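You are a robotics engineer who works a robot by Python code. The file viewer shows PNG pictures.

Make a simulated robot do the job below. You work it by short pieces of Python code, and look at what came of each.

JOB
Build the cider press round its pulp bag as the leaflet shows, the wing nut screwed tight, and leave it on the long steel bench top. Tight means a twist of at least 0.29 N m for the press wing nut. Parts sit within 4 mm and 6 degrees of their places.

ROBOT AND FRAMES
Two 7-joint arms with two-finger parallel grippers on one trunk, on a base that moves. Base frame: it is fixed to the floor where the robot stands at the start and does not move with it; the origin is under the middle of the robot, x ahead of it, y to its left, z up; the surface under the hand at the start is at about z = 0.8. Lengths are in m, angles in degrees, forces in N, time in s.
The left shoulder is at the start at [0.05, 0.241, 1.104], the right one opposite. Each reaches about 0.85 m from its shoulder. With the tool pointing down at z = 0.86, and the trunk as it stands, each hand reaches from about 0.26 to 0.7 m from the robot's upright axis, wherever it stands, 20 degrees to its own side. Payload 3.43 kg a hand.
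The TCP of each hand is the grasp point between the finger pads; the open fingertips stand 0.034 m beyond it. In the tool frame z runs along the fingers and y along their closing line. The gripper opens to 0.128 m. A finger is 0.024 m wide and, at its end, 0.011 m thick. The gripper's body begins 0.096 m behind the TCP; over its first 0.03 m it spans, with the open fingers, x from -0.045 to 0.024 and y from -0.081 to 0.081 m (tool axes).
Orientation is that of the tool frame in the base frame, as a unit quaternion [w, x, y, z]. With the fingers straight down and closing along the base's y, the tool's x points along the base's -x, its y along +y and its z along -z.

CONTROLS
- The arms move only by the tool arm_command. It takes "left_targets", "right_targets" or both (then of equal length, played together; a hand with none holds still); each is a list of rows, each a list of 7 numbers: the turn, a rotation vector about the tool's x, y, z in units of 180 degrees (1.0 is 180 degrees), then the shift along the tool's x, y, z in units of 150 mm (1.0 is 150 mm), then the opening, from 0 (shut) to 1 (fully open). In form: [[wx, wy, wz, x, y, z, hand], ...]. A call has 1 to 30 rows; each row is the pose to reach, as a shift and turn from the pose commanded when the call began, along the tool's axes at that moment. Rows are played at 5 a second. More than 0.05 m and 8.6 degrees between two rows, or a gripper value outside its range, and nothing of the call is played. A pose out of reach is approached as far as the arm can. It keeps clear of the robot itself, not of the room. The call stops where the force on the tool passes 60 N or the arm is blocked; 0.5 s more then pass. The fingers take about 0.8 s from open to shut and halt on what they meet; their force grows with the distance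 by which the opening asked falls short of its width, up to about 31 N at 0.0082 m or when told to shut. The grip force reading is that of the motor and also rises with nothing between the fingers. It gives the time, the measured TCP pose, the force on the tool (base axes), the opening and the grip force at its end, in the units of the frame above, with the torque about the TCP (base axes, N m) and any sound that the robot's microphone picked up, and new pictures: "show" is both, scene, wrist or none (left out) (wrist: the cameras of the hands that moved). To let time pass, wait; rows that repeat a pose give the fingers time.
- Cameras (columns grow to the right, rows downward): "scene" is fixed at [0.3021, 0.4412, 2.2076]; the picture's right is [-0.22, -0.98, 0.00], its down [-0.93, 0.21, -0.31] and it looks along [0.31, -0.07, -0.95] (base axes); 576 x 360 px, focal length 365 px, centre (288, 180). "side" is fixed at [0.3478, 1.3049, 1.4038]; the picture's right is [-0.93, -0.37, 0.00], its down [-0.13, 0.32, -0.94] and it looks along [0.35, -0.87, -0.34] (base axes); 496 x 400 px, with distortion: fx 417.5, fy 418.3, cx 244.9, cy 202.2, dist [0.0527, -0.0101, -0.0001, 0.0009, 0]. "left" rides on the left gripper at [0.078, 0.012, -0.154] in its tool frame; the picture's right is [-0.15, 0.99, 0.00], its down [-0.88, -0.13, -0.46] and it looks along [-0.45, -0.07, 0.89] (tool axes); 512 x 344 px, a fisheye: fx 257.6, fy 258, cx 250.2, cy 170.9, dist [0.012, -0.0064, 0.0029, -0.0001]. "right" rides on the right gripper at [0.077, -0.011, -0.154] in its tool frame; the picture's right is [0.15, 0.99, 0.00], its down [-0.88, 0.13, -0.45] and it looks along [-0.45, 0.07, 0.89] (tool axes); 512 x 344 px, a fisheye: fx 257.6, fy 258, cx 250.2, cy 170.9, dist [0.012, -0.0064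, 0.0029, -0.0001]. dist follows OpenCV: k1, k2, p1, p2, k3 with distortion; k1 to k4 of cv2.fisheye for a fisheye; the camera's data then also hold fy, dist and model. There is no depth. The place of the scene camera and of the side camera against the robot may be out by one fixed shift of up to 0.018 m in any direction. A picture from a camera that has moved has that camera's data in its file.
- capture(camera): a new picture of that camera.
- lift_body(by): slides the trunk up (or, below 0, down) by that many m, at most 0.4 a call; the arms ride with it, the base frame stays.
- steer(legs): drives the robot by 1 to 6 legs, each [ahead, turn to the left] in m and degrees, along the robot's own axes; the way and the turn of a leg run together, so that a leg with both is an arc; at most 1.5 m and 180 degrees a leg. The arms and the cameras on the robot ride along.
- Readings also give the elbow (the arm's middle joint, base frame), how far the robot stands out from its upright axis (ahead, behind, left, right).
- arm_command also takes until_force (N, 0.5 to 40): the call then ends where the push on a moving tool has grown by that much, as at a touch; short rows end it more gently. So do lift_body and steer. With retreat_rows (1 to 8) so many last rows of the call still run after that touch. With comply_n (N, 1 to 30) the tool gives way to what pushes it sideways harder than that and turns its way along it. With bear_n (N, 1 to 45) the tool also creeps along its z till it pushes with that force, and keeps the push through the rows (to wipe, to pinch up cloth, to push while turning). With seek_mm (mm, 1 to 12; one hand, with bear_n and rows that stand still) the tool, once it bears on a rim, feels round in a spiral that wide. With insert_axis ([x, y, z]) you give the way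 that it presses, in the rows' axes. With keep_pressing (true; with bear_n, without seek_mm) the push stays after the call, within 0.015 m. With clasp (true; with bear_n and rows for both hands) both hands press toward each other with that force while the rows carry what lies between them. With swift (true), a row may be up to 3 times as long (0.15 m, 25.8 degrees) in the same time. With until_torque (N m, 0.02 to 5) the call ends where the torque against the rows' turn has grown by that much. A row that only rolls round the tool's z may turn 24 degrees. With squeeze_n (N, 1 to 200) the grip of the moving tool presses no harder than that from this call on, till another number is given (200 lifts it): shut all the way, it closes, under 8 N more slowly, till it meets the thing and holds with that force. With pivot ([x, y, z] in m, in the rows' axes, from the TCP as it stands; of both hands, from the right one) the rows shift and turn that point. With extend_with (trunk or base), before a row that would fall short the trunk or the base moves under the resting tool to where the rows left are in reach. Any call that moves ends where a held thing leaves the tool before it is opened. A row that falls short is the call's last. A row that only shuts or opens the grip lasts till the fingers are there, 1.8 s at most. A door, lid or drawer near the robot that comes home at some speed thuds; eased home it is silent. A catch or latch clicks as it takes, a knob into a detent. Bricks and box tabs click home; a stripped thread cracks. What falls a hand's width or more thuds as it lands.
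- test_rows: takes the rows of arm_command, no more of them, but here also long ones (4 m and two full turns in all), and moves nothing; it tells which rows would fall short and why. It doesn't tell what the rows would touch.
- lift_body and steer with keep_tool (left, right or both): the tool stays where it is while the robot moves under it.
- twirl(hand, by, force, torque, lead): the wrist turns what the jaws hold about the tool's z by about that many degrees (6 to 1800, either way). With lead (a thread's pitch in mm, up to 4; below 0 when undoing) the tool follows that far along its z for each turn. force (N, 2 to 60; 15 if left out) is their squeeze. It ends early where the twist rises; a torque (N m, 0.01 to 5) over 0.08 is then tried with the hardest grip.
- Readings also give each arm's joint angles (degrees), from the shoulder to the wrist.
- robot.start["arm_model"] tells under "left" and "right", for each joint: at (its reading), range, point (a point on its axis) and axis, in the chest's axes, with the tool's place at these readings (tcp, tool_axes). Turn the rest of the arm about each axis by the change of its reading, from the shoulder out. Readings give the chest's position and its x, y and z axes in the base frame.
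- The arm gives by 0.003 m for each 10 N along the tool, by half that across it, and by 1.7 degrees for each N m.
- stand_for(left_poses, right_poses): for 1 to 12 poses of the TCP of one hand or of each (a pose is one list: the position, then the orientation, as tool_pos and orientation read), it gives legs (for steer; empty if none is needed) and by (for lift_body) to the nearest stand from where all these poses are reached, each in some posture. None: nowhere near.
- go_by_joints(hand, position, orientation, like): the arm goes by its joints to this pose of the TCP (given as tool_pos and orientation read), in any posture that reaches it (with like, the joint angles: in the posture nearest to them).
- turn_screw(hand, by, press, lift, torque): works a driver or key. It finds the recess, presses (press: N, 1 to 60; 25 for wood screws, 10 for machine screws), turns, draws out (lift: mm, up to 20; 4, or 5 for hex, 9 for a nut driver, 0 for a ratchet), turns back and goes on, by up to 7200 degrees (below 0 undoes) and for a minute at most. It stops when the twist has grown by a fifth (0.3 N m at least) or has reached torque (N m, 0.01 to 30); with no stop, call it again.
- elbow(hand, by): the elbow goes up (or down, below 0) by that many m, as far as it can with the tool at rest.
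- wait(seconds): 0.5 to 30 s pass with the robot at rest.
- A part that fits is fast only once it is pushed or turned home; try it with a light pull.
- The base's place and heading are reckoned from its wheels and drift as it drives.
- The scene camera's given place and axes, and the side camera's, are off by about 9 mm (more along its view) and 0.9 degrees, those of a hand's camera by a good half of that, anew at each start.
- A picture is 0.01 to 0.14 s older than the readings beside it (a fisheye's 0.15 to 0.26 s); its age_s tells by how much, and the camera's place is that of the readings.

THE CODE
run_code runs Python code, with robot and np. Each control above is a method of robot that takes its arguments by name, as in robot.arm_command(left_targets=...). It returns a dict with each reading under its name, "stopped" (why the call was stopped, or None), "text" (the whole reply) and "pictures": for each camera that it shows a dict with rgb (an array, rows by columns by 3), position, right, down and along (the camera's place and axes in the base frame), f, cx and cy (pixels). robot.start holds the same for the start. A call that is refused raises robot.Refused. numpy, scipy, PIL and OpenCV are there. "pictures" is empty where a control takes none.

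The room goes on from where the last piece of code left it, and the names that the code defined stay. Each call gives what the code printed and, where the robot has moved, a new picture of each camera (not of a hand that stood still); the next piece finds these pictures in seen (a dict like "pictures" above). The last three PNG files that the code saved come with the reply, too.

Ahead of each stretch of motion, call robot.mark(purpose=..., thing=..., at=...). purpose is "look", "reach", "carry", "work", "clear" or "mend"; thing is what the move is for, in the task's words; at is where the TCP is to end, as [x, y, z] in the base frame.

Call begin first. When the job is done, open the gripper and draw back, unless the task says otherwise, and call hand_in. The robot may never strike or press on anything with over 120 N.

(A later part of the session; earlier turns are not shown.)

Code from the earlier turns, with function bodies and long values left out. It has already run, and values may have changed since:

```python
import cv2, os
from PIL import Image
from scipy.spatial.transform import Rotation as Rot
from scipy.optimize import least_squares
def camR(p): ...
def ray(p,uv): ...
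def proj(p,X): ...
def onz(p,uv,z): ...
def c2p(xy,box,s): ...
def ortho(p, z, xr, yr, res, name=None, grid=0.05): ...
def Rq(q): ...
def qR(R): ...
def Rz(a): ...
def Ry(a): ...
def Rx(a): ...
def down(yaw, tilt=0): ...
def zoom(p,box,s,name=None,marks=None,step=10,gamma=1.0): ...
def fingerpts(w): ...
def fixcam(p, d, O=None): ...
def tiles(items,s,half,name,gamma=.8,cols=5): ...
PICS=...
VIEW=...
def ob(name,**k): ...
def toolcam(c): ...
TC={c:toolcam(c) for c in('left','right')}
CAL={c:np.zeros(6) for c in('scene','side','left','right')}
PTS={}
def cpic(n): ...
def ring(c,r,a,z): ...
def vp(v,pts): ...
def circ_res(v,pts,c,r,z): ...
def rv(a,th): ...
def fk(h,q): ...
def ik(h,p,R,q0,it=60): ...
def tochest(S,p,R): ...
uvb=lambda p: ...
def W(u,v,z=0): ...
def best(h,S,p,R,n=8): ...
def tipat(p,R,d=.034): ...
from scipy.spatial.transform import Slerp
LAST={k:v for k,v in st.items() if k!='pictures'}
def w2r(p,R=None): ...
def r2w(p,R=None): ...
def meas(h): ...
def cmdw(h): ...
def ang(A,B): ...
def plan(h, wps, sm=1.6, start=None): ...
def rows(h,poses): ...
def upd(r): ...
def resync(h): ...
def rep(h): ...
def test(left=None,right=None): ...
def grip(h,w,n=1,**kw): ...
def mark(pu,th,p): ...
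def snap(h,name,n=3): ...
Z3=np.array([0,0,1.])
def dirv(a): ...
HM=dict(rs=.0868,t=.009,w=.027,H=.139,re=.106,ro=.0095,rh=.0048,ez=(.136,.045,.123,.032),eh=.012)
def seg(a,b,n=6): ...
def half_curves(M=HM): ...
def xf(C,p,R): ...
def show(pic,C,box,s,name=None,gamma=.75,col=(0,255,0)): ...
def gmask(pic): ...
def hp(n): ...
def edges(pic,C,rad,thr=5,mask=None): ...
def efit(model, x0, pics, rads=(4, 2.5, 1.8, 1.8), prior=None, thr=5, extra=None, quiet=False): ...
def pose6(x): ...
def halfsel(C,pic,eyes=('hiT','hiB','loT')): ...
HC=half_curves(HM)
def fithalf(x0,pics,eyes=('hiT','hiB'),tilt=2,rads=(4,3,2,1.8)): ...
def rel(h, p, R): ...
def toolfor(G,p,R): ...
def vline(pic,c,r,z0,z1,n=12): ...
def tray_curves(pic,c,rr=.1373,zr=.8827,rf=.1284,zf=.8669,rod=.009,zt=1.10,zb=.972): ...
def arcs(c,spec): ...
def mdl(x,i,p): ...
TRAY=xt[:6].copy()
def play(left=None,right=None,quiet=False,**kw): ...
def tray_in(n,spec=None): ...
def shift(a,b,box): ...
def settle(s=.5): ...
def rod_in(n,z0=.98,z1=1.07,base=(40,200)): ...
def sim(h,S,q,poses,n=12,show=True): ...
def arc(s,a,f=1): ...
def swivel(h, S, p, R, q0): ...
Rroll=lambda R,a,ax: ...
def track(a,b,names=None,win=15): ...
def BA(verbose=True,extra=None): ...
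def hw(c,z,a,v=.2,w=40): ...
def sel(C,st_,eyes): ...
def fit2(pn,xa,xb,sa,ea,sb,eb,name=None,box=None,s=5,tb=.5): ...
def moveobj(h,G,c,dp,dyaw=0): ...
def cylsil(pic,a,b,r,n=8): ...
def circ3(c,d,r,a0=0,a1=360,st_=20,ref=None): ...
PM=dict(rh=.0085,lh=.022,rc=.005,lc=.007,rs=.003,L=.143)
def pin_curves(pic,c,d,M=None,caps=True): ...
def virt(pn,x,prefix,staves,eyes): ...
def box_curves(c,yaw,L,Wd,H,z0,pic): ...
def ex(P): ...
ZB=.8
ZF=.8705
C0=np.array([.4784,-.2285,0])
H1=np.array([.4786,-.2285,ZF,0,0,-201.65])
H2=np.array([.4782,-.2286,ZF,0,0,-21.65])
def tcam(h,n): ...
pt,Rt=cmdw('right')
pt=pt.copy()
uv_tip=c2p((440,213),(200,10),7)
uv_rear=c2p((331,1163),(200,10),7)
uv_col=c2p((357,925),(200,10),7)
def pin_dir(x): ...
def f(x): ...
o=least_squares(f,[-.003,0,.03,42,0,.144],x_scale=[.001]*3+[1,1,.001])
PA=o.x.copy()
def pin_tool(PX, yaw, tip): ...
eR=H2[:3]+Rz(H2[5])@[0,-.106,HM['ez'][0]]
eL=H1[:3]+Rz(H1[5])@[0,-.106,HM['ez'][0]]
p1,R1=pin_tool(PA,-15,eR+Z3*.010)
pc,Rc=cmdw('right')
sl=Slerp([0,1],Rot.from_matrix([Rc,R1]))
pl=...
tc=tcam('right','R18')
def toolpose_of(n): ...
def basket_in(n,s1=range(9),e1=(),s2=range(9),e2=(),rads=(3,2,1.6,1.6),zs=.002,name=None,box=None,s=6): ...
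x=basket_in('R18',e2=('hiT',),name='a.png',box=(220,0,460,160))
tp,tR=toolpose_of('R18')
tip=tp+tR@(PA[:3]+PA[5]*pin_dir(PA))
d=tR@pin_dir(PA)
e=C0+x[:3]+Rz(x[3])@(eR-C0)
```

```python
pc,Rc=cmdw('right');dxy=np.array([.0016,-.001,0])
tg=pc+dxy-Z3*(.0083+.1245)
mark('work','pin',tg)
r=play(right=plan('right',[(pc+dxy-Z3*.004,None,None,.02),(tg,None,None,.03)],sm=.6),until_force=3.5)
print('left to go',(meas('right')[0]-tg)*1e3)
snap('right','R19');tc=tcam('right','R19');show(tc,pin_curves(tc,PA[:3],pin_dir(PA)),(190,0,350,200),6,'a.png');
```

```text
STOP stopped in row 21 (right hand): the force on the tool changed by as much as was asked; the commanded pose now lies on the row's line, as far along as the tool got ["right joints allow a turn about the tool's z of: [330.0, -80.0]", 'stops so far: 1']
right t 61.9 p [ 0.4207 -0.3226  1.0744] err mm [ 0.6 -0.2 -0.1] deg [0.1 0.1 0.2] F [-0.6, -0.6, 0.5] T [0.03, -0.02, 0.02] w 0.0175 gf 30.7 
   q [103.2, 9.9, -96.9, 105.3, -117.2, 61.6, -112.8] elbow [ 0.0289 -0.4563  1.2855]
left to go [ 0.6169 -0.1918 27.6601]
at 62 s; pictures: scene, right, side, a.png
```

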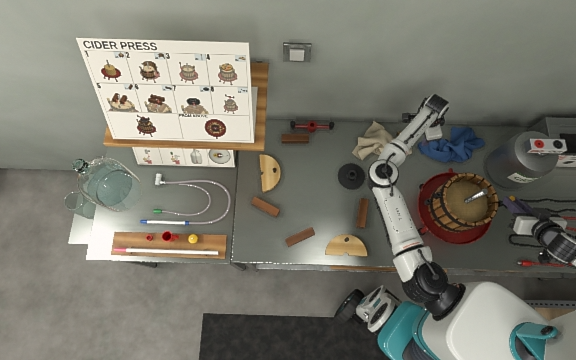

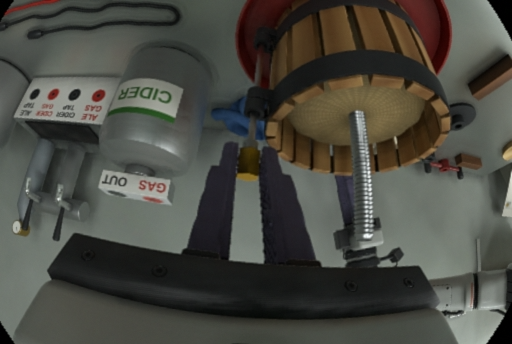

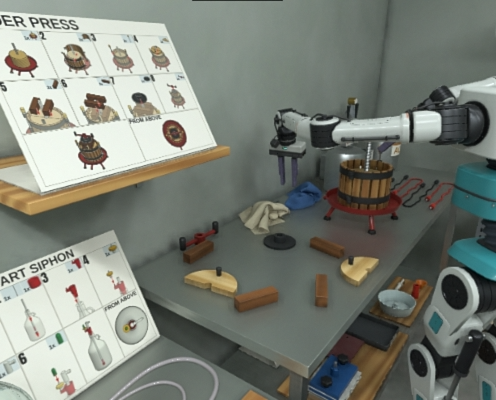

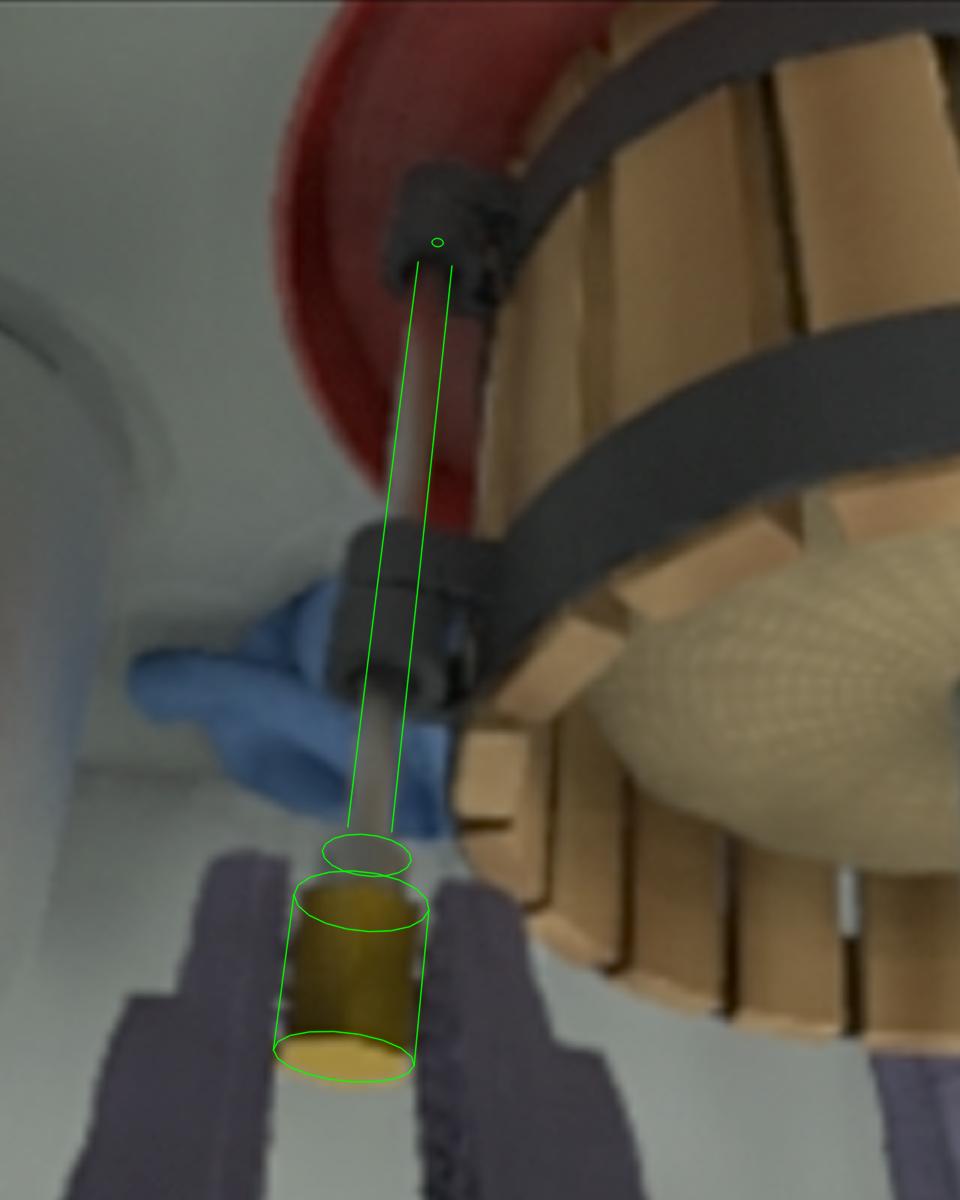

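```python
settle();snap('right','R19')
x=basket_in('R19',e2=('hiT','hiB'),name='a.png',box=(220,0,490,190))
tp,tR=toolpose_of('R19');tip=tp+tR@(PA[:3]+PA[5]*pin_dir(PA));d=tR@pin_dir(PA)
e=C0+x[:3]+Rz(x[3])@(eR-C0);print('tip-top eye mm',((tip-e)*1e3).round(1),'pin dir',d,LAST['right_mean force'],LAST['right_torque'])
zoom(hp('R19'),(240,15,290,125),10,'b.png',gamma=.5);
```

```text
edges [406] rms 0.52 x [0.0013 0.0014 0.0013 0.652 ] sig [0.0001 0.0001 0.0001 0.0576]
tip-top eye mm [ -0.8   0.1 -96.7] pin dir [ 0.0009  0.0011 -1.    ] [-0.2, 0.35, -0.26] [-0.02, -0.03, -0.05]
at 62 s; pictures: scene, side, a.png, b.png
```

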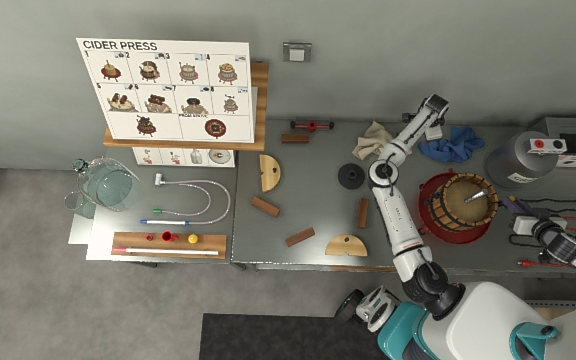

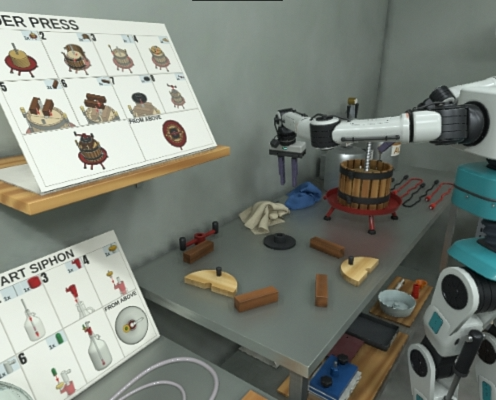

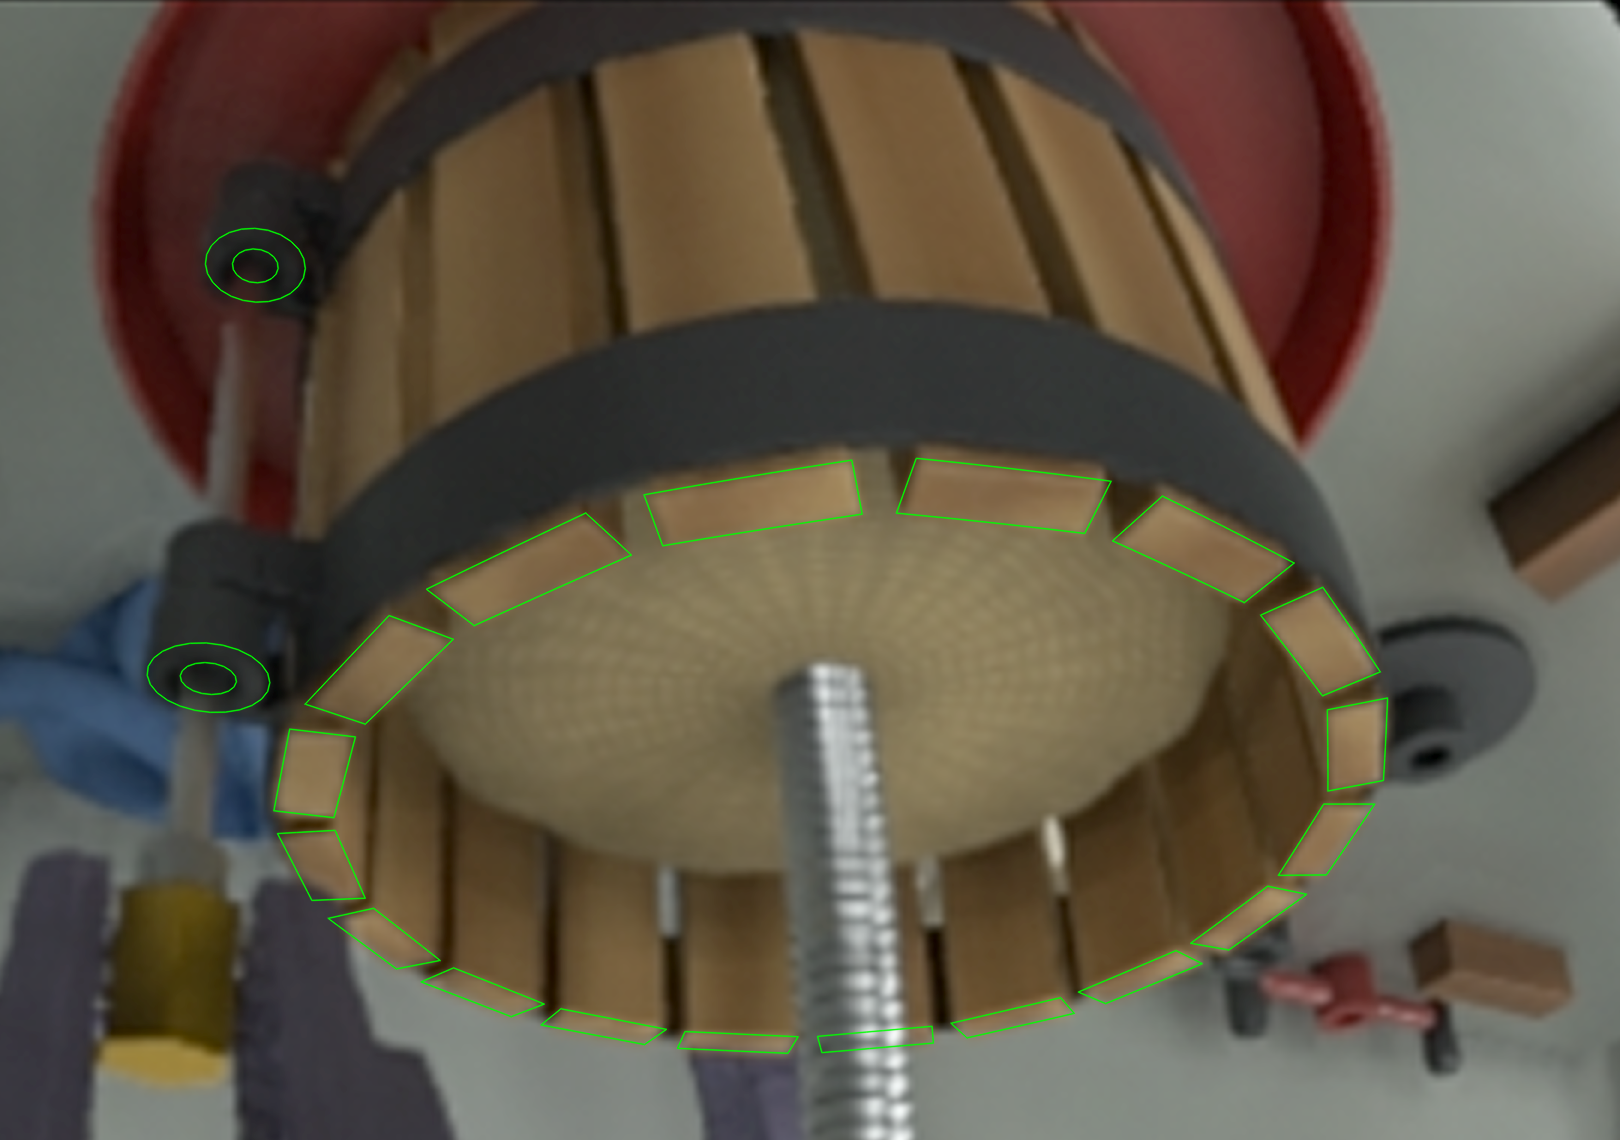

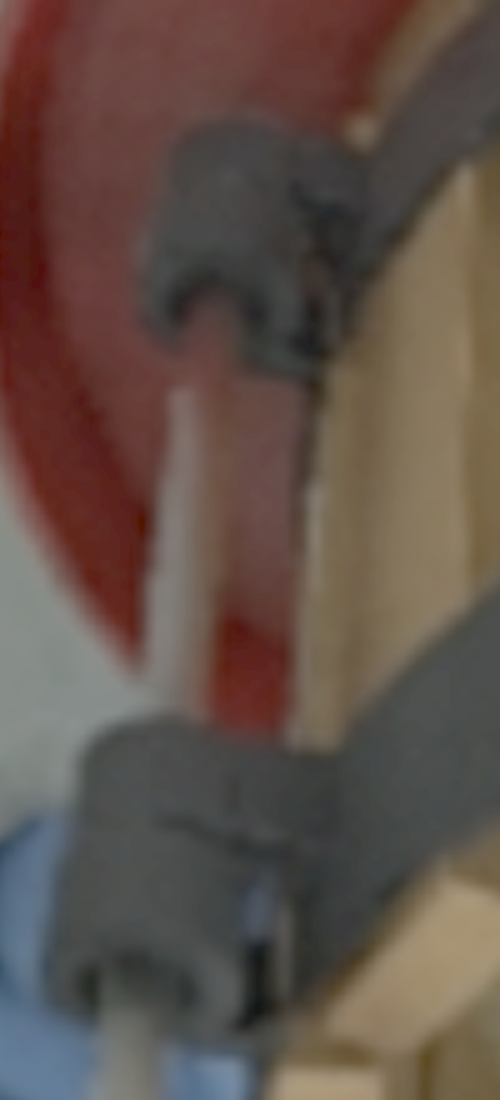

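```python
pc,Rc=cmdw('right');dxy=np.array([.0007,-.0001,0])
tg=pc+dxy-Z3*(.1245-.0967)
mark('work','pin',tg)
r=play(right=plan('right',[(pc+dxy-Z3*.003,None,None,.02),(tg,None,None,.025)],sm=.6),until_force=6)
print('left to go',(meas('right')[0]-tg)*1e3)
snap('right','R20');zoom(hp('R20'),(210,15,320,200),6,'b.png',gamma=.5);
```

```text
info  ["right joints allow a turn about the tool's z of: [330.0, -90.0]", 'stops so far: 1']
right t 64.1 p [ 0.4192 -0.3209  1.0463] err mm [-1.6  1.6 -0.4] deg [-0.1 -0.2  0.1] F [0.1, 0.9, 2.3] T [-0.08, -0.18, -0.02] w 0.0175 gf 31.0 
   q [100.4, 9.6, -99.3, 105.8, -121.9, 60.3, -110.4] elbow [ 0.0315 -0.4573  1.2686]
left to go [-1.5877  1.604  -0.4212]
at 64 s; pictures: scene, right, side, b.png
```

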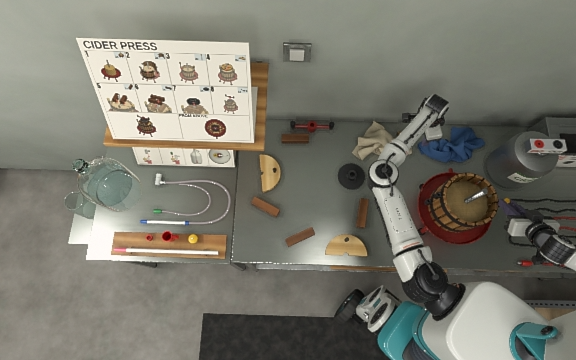

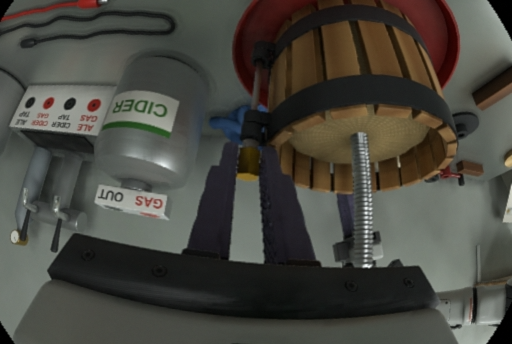

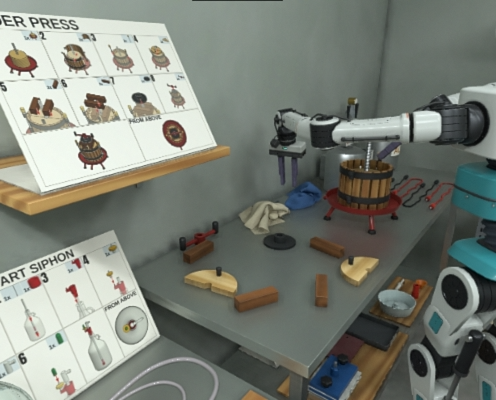

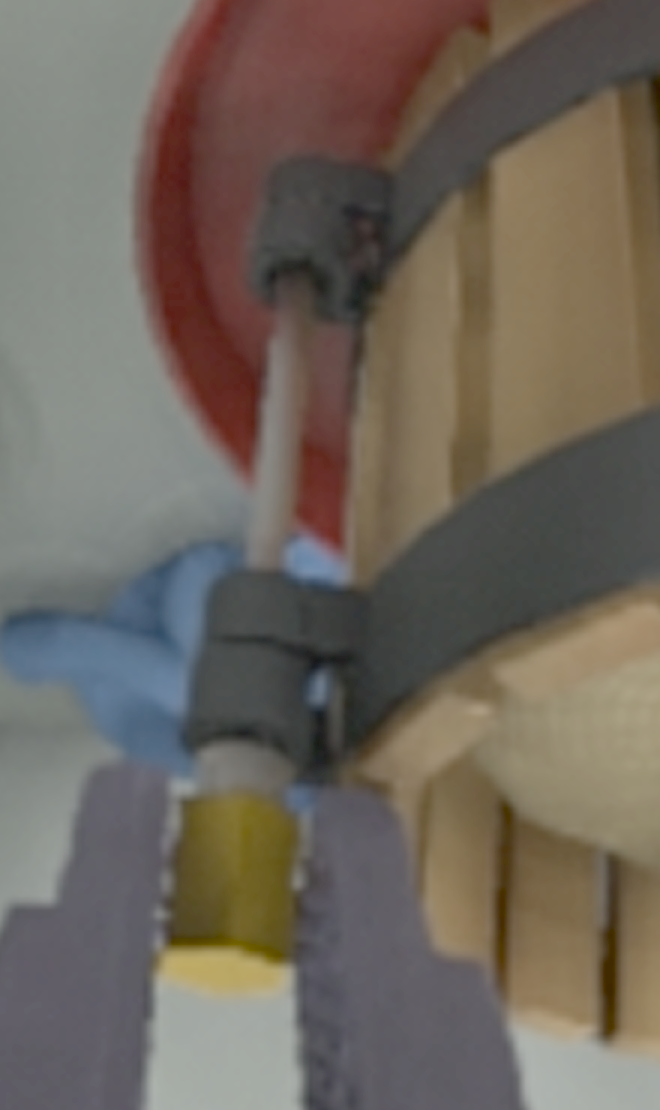

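```python
pc,Rc=cmdw('right')
park=np.array([.335,-.37,1.105]);Rpark=down(12,45)
mark('clear','pin',park)
pl=[(pc+Z3*.0005,Rc,.028/.128),(pc+Z3*.001,Rc,.036/.128),(pc+Z3*.001,Rc,.036/.128)]
pl+=plan('right',[(pc+Z3*.01-Rc[:,2]*.045,None,None,.1),(park,Rpark,None,.15)],start=pl[-1])
play(right=pl);settle();snap('right','R21');snap('side','sd21',4)
x=basket_in('R21',name='a.png',box=(200,80,460,260))
```

```text
info  ["right joints allow a turn about the tool's z of: [360.0, 0.0]", 'stops so far: 1']
right t 67.4 p [ 0.3343 -0.3707  1.1057] err mm [-0.7 -0.7  0.7] deg [ 0.1 -0.2  0.2] F [0.9, -0.7, 0.1] T [0.01, -0.03, -0.03] w 0.0355 gf 0.0 
   q [101.0, 37.9, -92.4, 114.0, -90.2, 46.2, -166.0] elbow [-0.1166 -0.4989  1.2643]
edges [307] rms 0.67 x [0.0011 0.0007 0.0001 0.3831] sig [0.0004 0.0003 0.0002 0.1295]
at 68 s; pictures: scene, right, side, a.png
```

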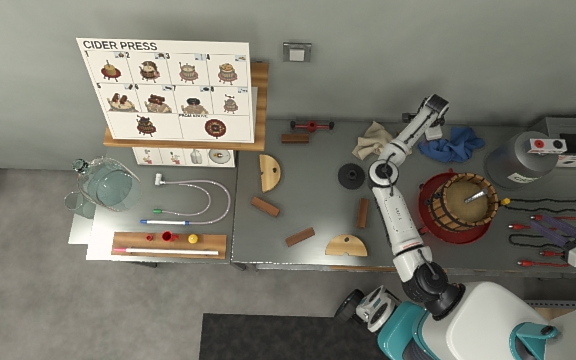

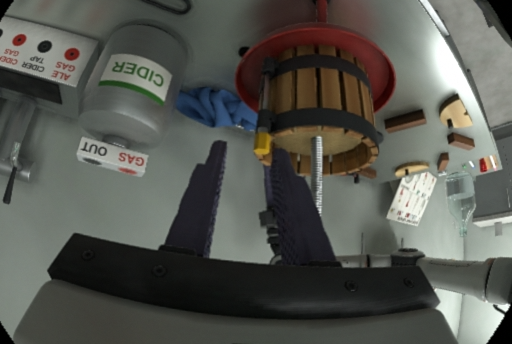

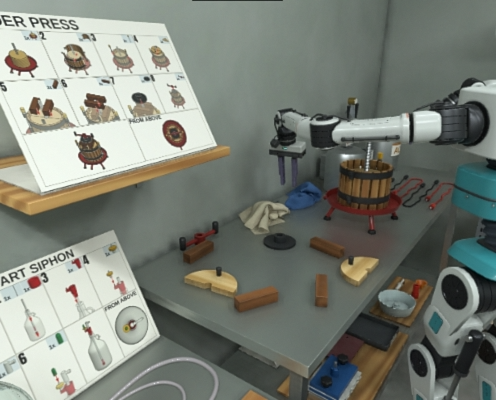

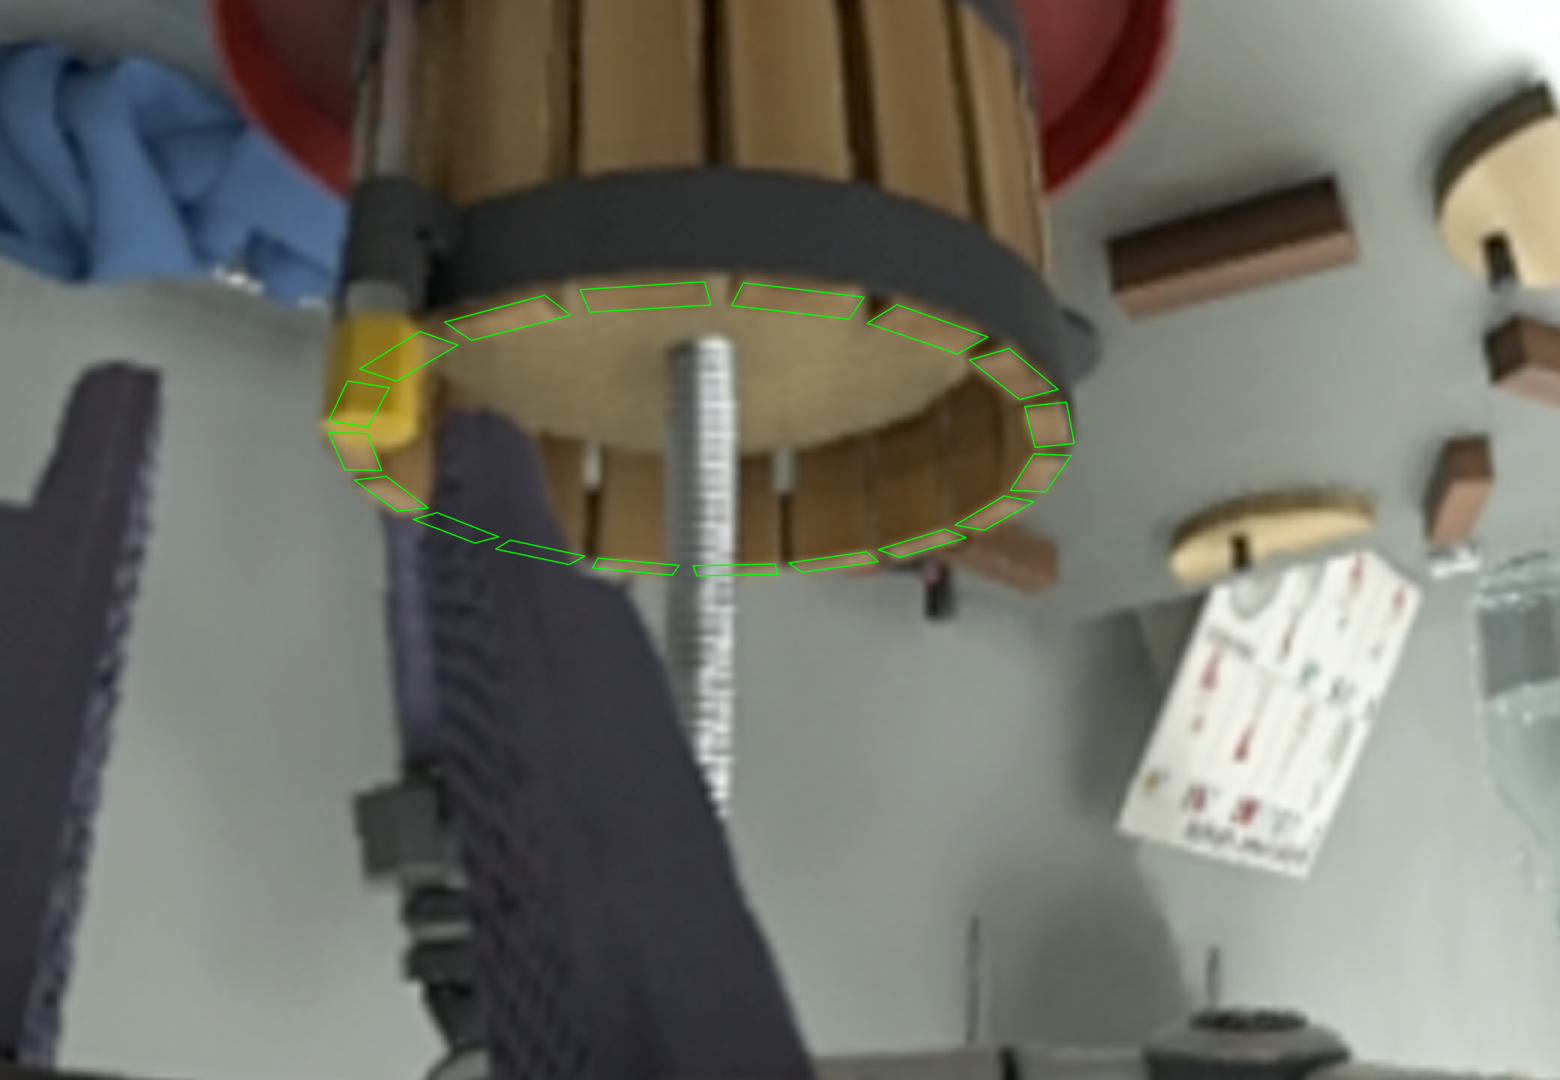

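```python
pn,b,s=VIEW['L16b'];feats=[(440,345),(392,425),(185,745),(412,615),(235,800),(505,255),(100,420)]
uv=np.array([c2p(q,b,s) for q in feats]);zs=np.arange(.8,.881,.02)
ims=[]
for n,box,s in(('R0',(195,205,315,275),8),('sc8',(350,118,430,165),12)):
    p=hp(n);im=zoom(p,box,s,gamma=.8)
    for i,u in enumerate(uv):
        X=np.vstack([onz(hp('L16'),u,z) for z in zs]);q=((proj(p,X)-box[:2]+.5)*s).astype(int)
        for k,w in enumerate(q): cv2.circle(im,(int(w[0]),int(w[1])),2,(255,0,0) if k==0 else (0,200,0),-1)
        cv2.putText(im,str(i),(int(q[0][0])+3,int(q[0][1])),0,.5,(255,0,0),1)
    ims.append(im)
Image.fromarray(np.vstack(ims)).save('a.png')
pB=PTS['pinB_head'];aB=PTS['pinB_tip']-pB;aB[2]=0;aB/=np.linalg.norm(aB);yB=np.degrees(np.arctan2(aB[1],aB[0]));nB=np.cross(aB,Z3);print(yB,nB)
for i,u in enumerate(uv): print(i,[(z,(((onz(hp('L16'),u,z)[0]-pB)@np.c_[aB,nB])*1e3).round().tolist()) for z in(.8,.82,.84)])
SS=(.0433,-.011,-54.1)
for al,ro in((40,0),(40,8),(30,8),(20,8),(20,12)):
    R=Rroll(down(yB,al),ro,aB);p=tipat(pB,R)
    wr=p-R[:,2]*.236
    corners=np.array([p+R@[x,y,z] for x in(-.045,.024) for y in(-.063,.063) for z in(-.096,-.17)])
    print(al,ro,'wrist',wr.round(3),'dist by dz',[np.linalg.norm(wr-[.268,.089,1.1035+dz]).round(3) for dz in(.11,.05,0,-.05)],'max v',max(uvb(c)[1] for c in corners),'min z',corners[:,2].min().round(3))
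```

```text
-94.18004740985987 [-0.9973  0.0729  0.    ]
0 [(0.8, [-47.0, 9.0]), (0.82, [-50.0, 13.0]), (0.84, [-52.0, 17.0])]
1 [(0.8, [-34.0, 19.0]), (0.82, [-37.0, 23.0]), (0.84, [-40.0, 26.0])]
2 [(0.8, [21.0, 65.0]), (0.82, [14.0, 65.0]), (0.84, [6.0, 65.0])]
3 [(0.8, [2.0, 20.0]), (0.82, [-4.0, 23.0]), (0.84, [-10.0, 26.0])]
4 [(0.8, [34.0, 57.0]), (0.82, [26.0, 58.0]), (0.84, [17.0, 58.0])]
5 [(0.8, [-62.0, -4.0]), (0.82, [-64.0, 1.0]), (0.84, [-65.0, 6.0])]
6 [(0.8, [-42.0, 69.0]), (0.82, [-45.0, 69.0]), (0.84, [-48.0, 68.0])]
40 0 wrist [0.847 0.011 1.018] dist by dz [np.float64(0.616), np.float64(0.599), np.float64(0.59), np.float64(0.585)] max v 0.594 min z 0.895
40 8 wrist [0.818 0.013 1.016] dist by dz [np.float64(0.589), np.float64(0.572), np.float64(0.562), np.float64(0.556)] max v 0.576 min z 0.886
30 8 wrist [ 0.811 -0.025  1.043] dist by dz [np.float64(0.581), np.float64(0.566), np.float64(0.558), np.float64(0.555)] max v 0.579 min z 0.902
20 8 wrist [ 0.805 -0.067  1.062] dist by dz [np.float64(0.58), np.float64(0.567), np.float64(0.561), np.float64(0.56)] max v 0.583 min z 0.915
20 12 wrist [ 0.788 -0.066  1.059] dist by dz [np.float64(0.564), np.float64(0.551), np.float64(0.544), np.float64(0.543)] max v 0.573 min z 0.909
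at 68 s; pictures: a.png
```

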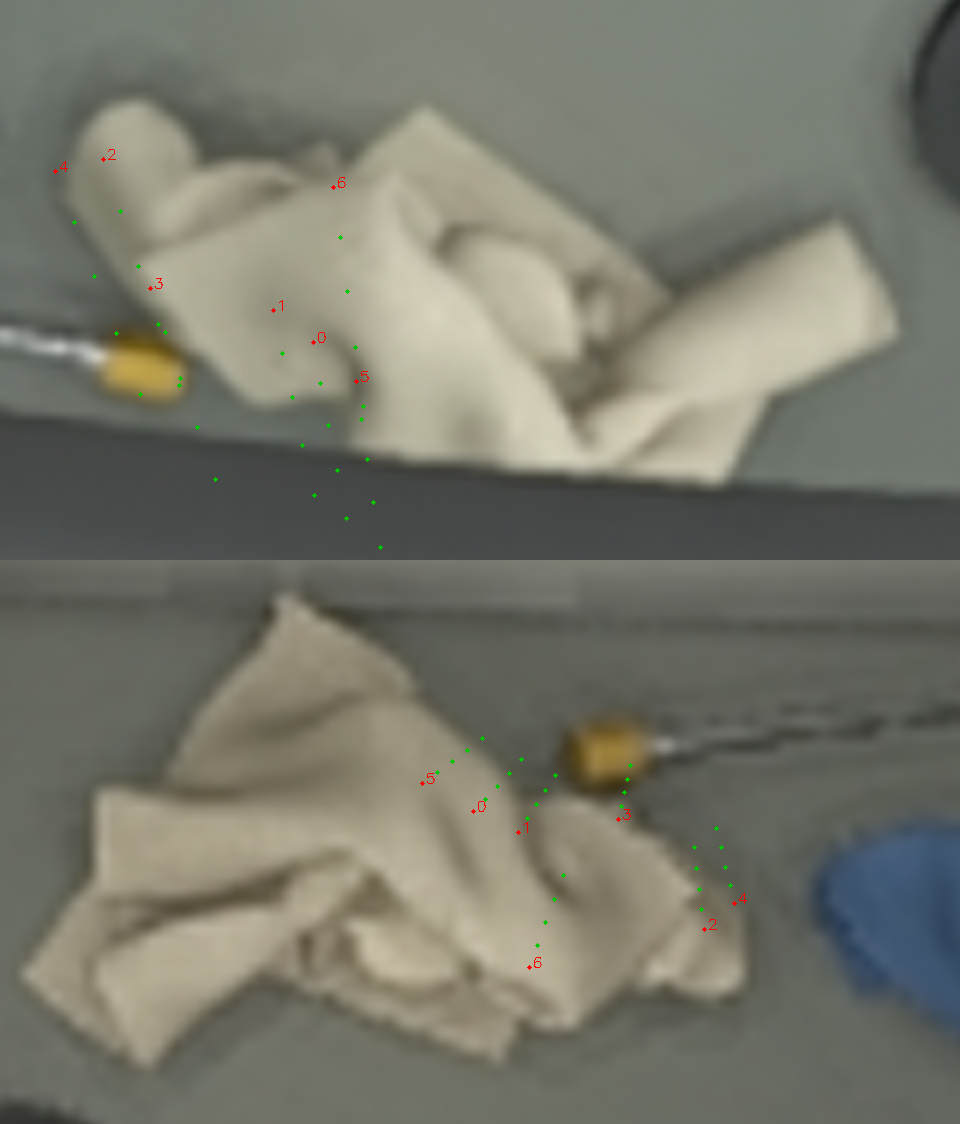

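```python
RB=Rroll(down(yB,20),6,aB)
tipB=np.r_[pB[:2],ZB+.012*np.sin(np.radians(20))+.0026+.0012]+.004*aB-.003*nB
gB=tipB-RB[:,2]*.034
pl=plan('left',[(gB+Z3*.075+.012*aB+.012*nB,RB,.028,.15),(gB+Z3*.025,None,.028,.08)])
pc,Rc=cmdw('left')
test(left=pl+[(gB,RB,.22)])
mark('reach','pin',gB);play(left=pl);settle();snap('left','L22')
show(hp('L22'),pin_curves(hp('L22'),pB,aB*.9985-.054*Z3),(190,60,330,270),6,'a.png');
```

```text
9 rows: every row is in reach
info  ["left joints allow a turn about the tool's z of: [100.0, -230.0]", 'stops so far: 1']
left t 70.3 p [ 0.8359 -0.1555  0.8642] err mm [ 1.8 -1.4 -0.5] deg [-0.2  0.2 -0.2] F [1.5, -0.9, -0.5] T [0.0, -0.01, -0.01] w 0.0282 gf 0.1 
   q [64.8, 53.0, -66.0, 36.4, 94.2, -65.4, -64.9] elbow [0.569  0.0797 1.1402]
at 71 s; pictures: scene, left, side, a.png
```

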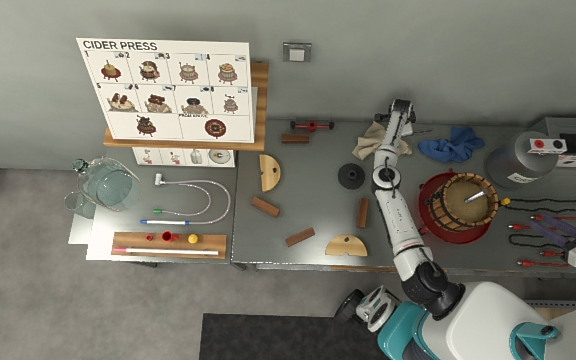

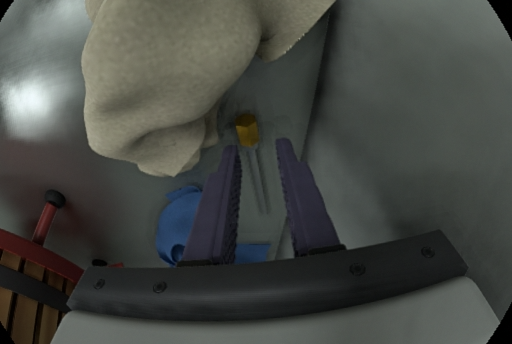

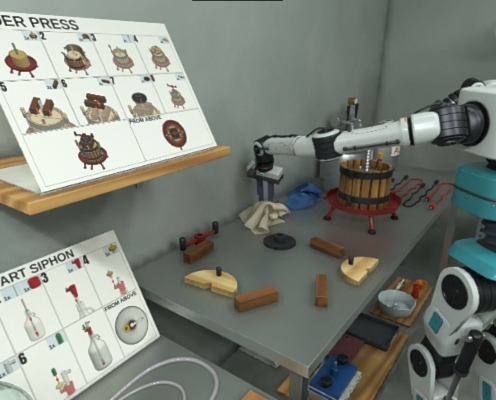

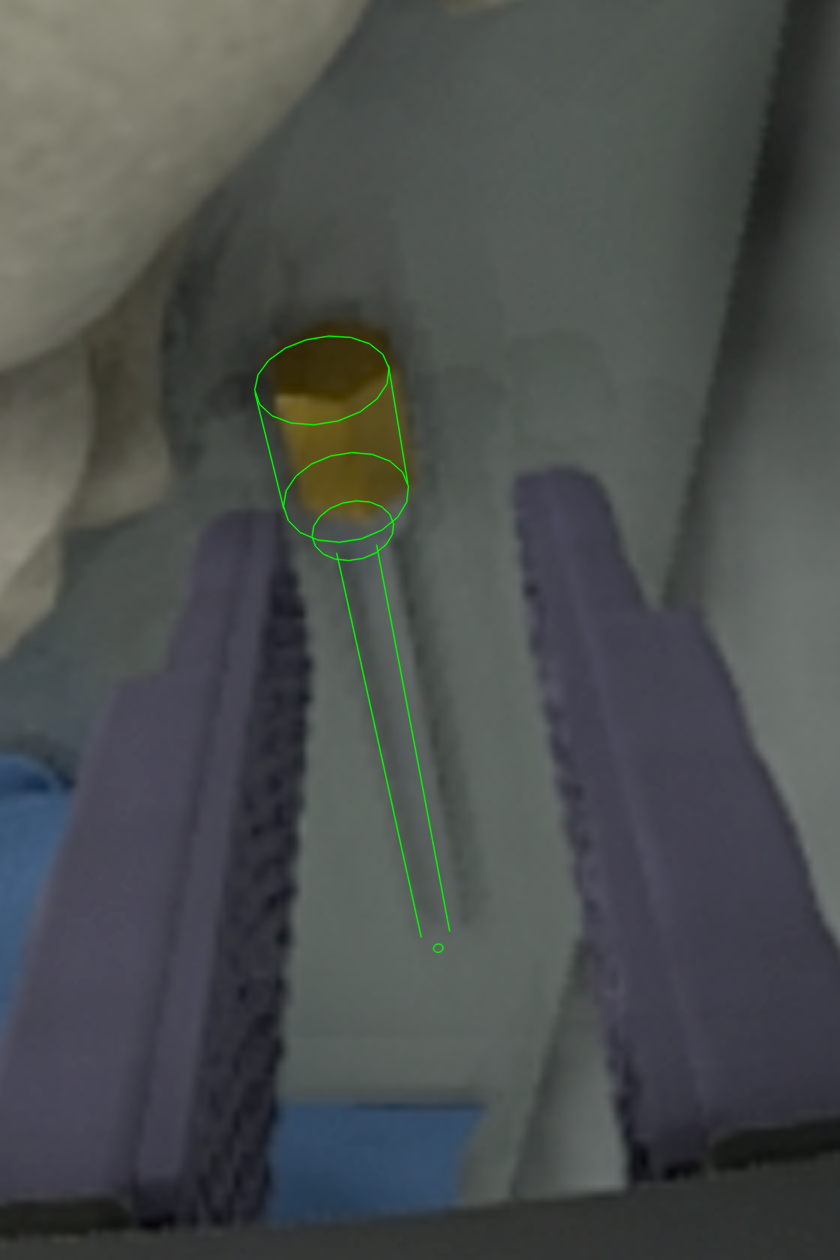

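```python
p=hp('L22');rear=onz(p,c2p((333,362),(190,60),6),.81)[0];head=rear+.011*aB
tp,tR=toolpose_of('L22');pc,Rc=cmdw('left')
print('head',head,(head-pB)*1e3,'tool by picture - cmd',(tp-pc)*1e3)
corr=(head-pB)-(tp-pc);corr[2]=0;print('corr along, lateral',corr@aB*1e3,corr@nB*1e3)
gB2=gB+corr
mark('reach','pin',gB2)
r=play(left=plan('left',[(gB2+Z3*.016,None,None,.025),(gB2,None,None,.025)],sm=.8),until_force=4)
print((meas('left')[0]-gB2)*1e3)
snap('left','L23');zoom(hp('L23'),(170,60,330,270),6,'a.png',gamma=.6);
```

```text
head [ 0.836  -0.1608  0.81  ] [ 2.0454  0.9162 -1.0266] tool by picture - cmd [ 3.1661 -2.5811 -1.5529]
corr along, lateral -3.406393172848863 1.3727068374762579
info  ["left joints allow a turn about the tool's z of: [100.0, -240.0]", 'stops so far: 1']
left t 72.4 p [ 0.8347 -0.1538  0.8397] err mm [ 1.7 -3.2  0. ] deg [-0.2  0.2 -0.2] F [-0.3, -0.3, -0.1] T [0.04, -0.01, -0.04] w 0.0282 gf 0.1 
   q [62.3, 51.5, -65.0, 33.7, 95.0, -63.4, -67.3] elbow [0.5625 0.0748 1.1314]
[ 1.6742 -3.2398  0.0212]
at 73 s; pictures: scene, left, side, a.png
```

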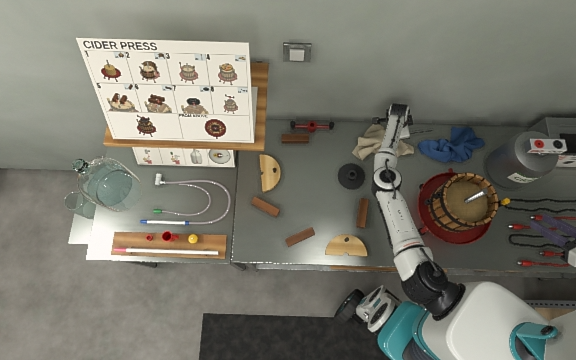

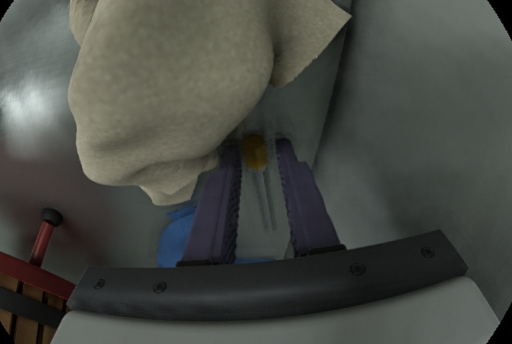

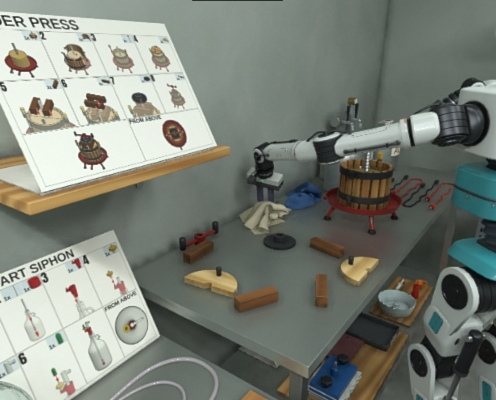

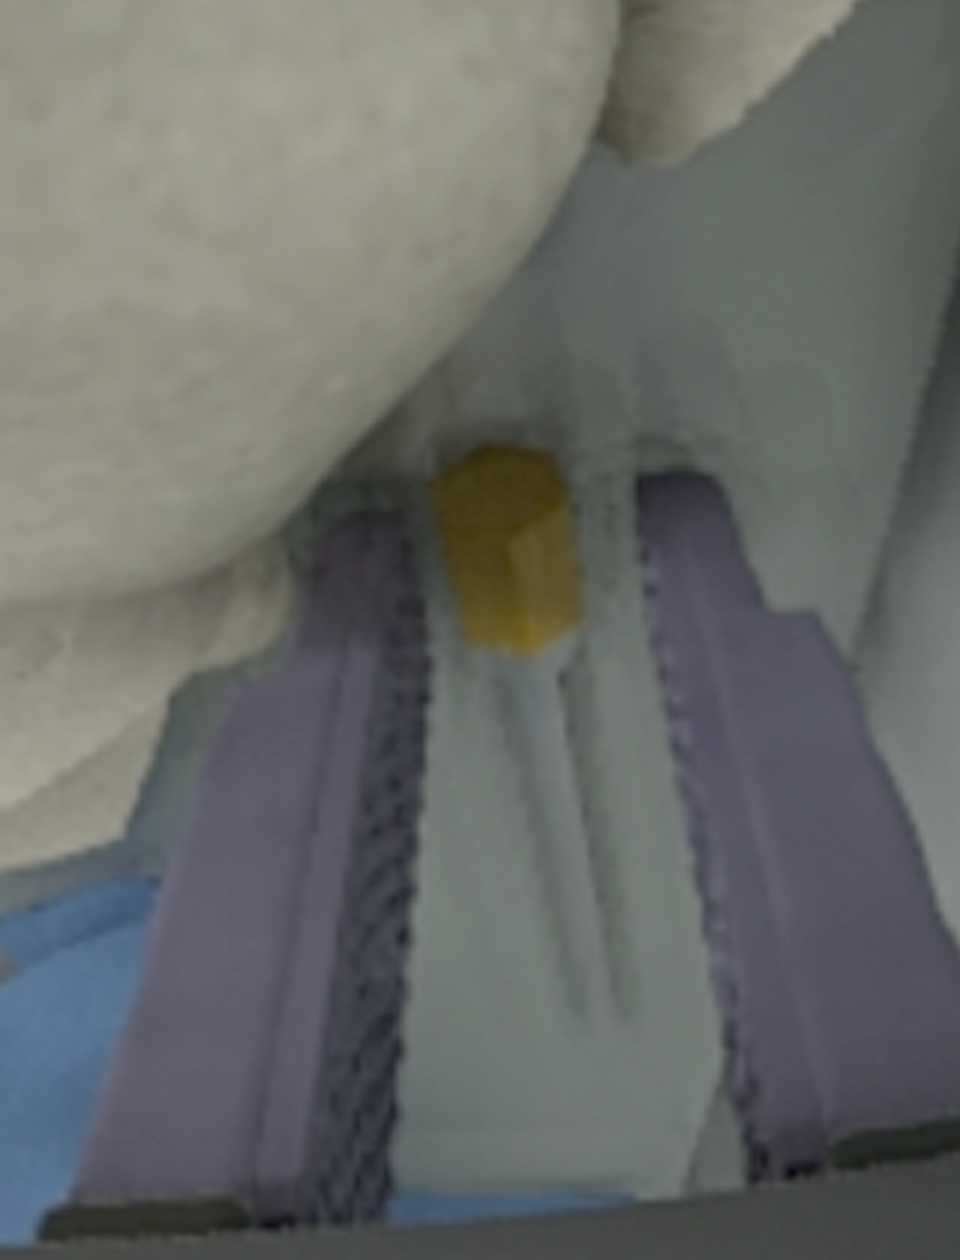

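```python
tc=tcam('left','L23');pt,Rt=meas('left')
def hit(tc,uv,pt,Rt,z):
    d=Rt@ray(tc,uv)[0];o=pt+Rt@tc['position'];return Rt.T@(o+d*(z-o[2])/d[2]-pt)
print('rear centre in tool',hit(tc,c2p((498,487),(170,60),6),pt,Rt,.81))
mark('reach','pin',gB2);grip('left',0)
snap('left','L24',5);zoom(hp('L24'),(200,110,320,270),8,'a.png',gamma=.6);
```

```text
rear centre in tool [ 0.0139 -0.0019  0.0265]
info  ['left_mean force: [-0.25, -0.17, 0.01]', 'right_mean force: [0.1, -0.15, 0.01]', "left joints allow a turn about the tool's z of: [100.0, -240.0]", 'stops so far: 1']
left t 73.4 p [ 0.8347 -0.1532  0.8398] err mm [ 1.7 -2.6  0.1] deg [-0.2  0.2 -0.2] F [0.0, -0.4, -0.1] T [-0.02, -0.03, -0.01] w 0.0176 gf 31.2 
   q [62.5, 51.1, -65.0, 33.0, 94.9, -63.5, -67.7] elbow [0.5619 0.0717 1.1328]
at 73 s; pictures: scene, left, side, a.png
```

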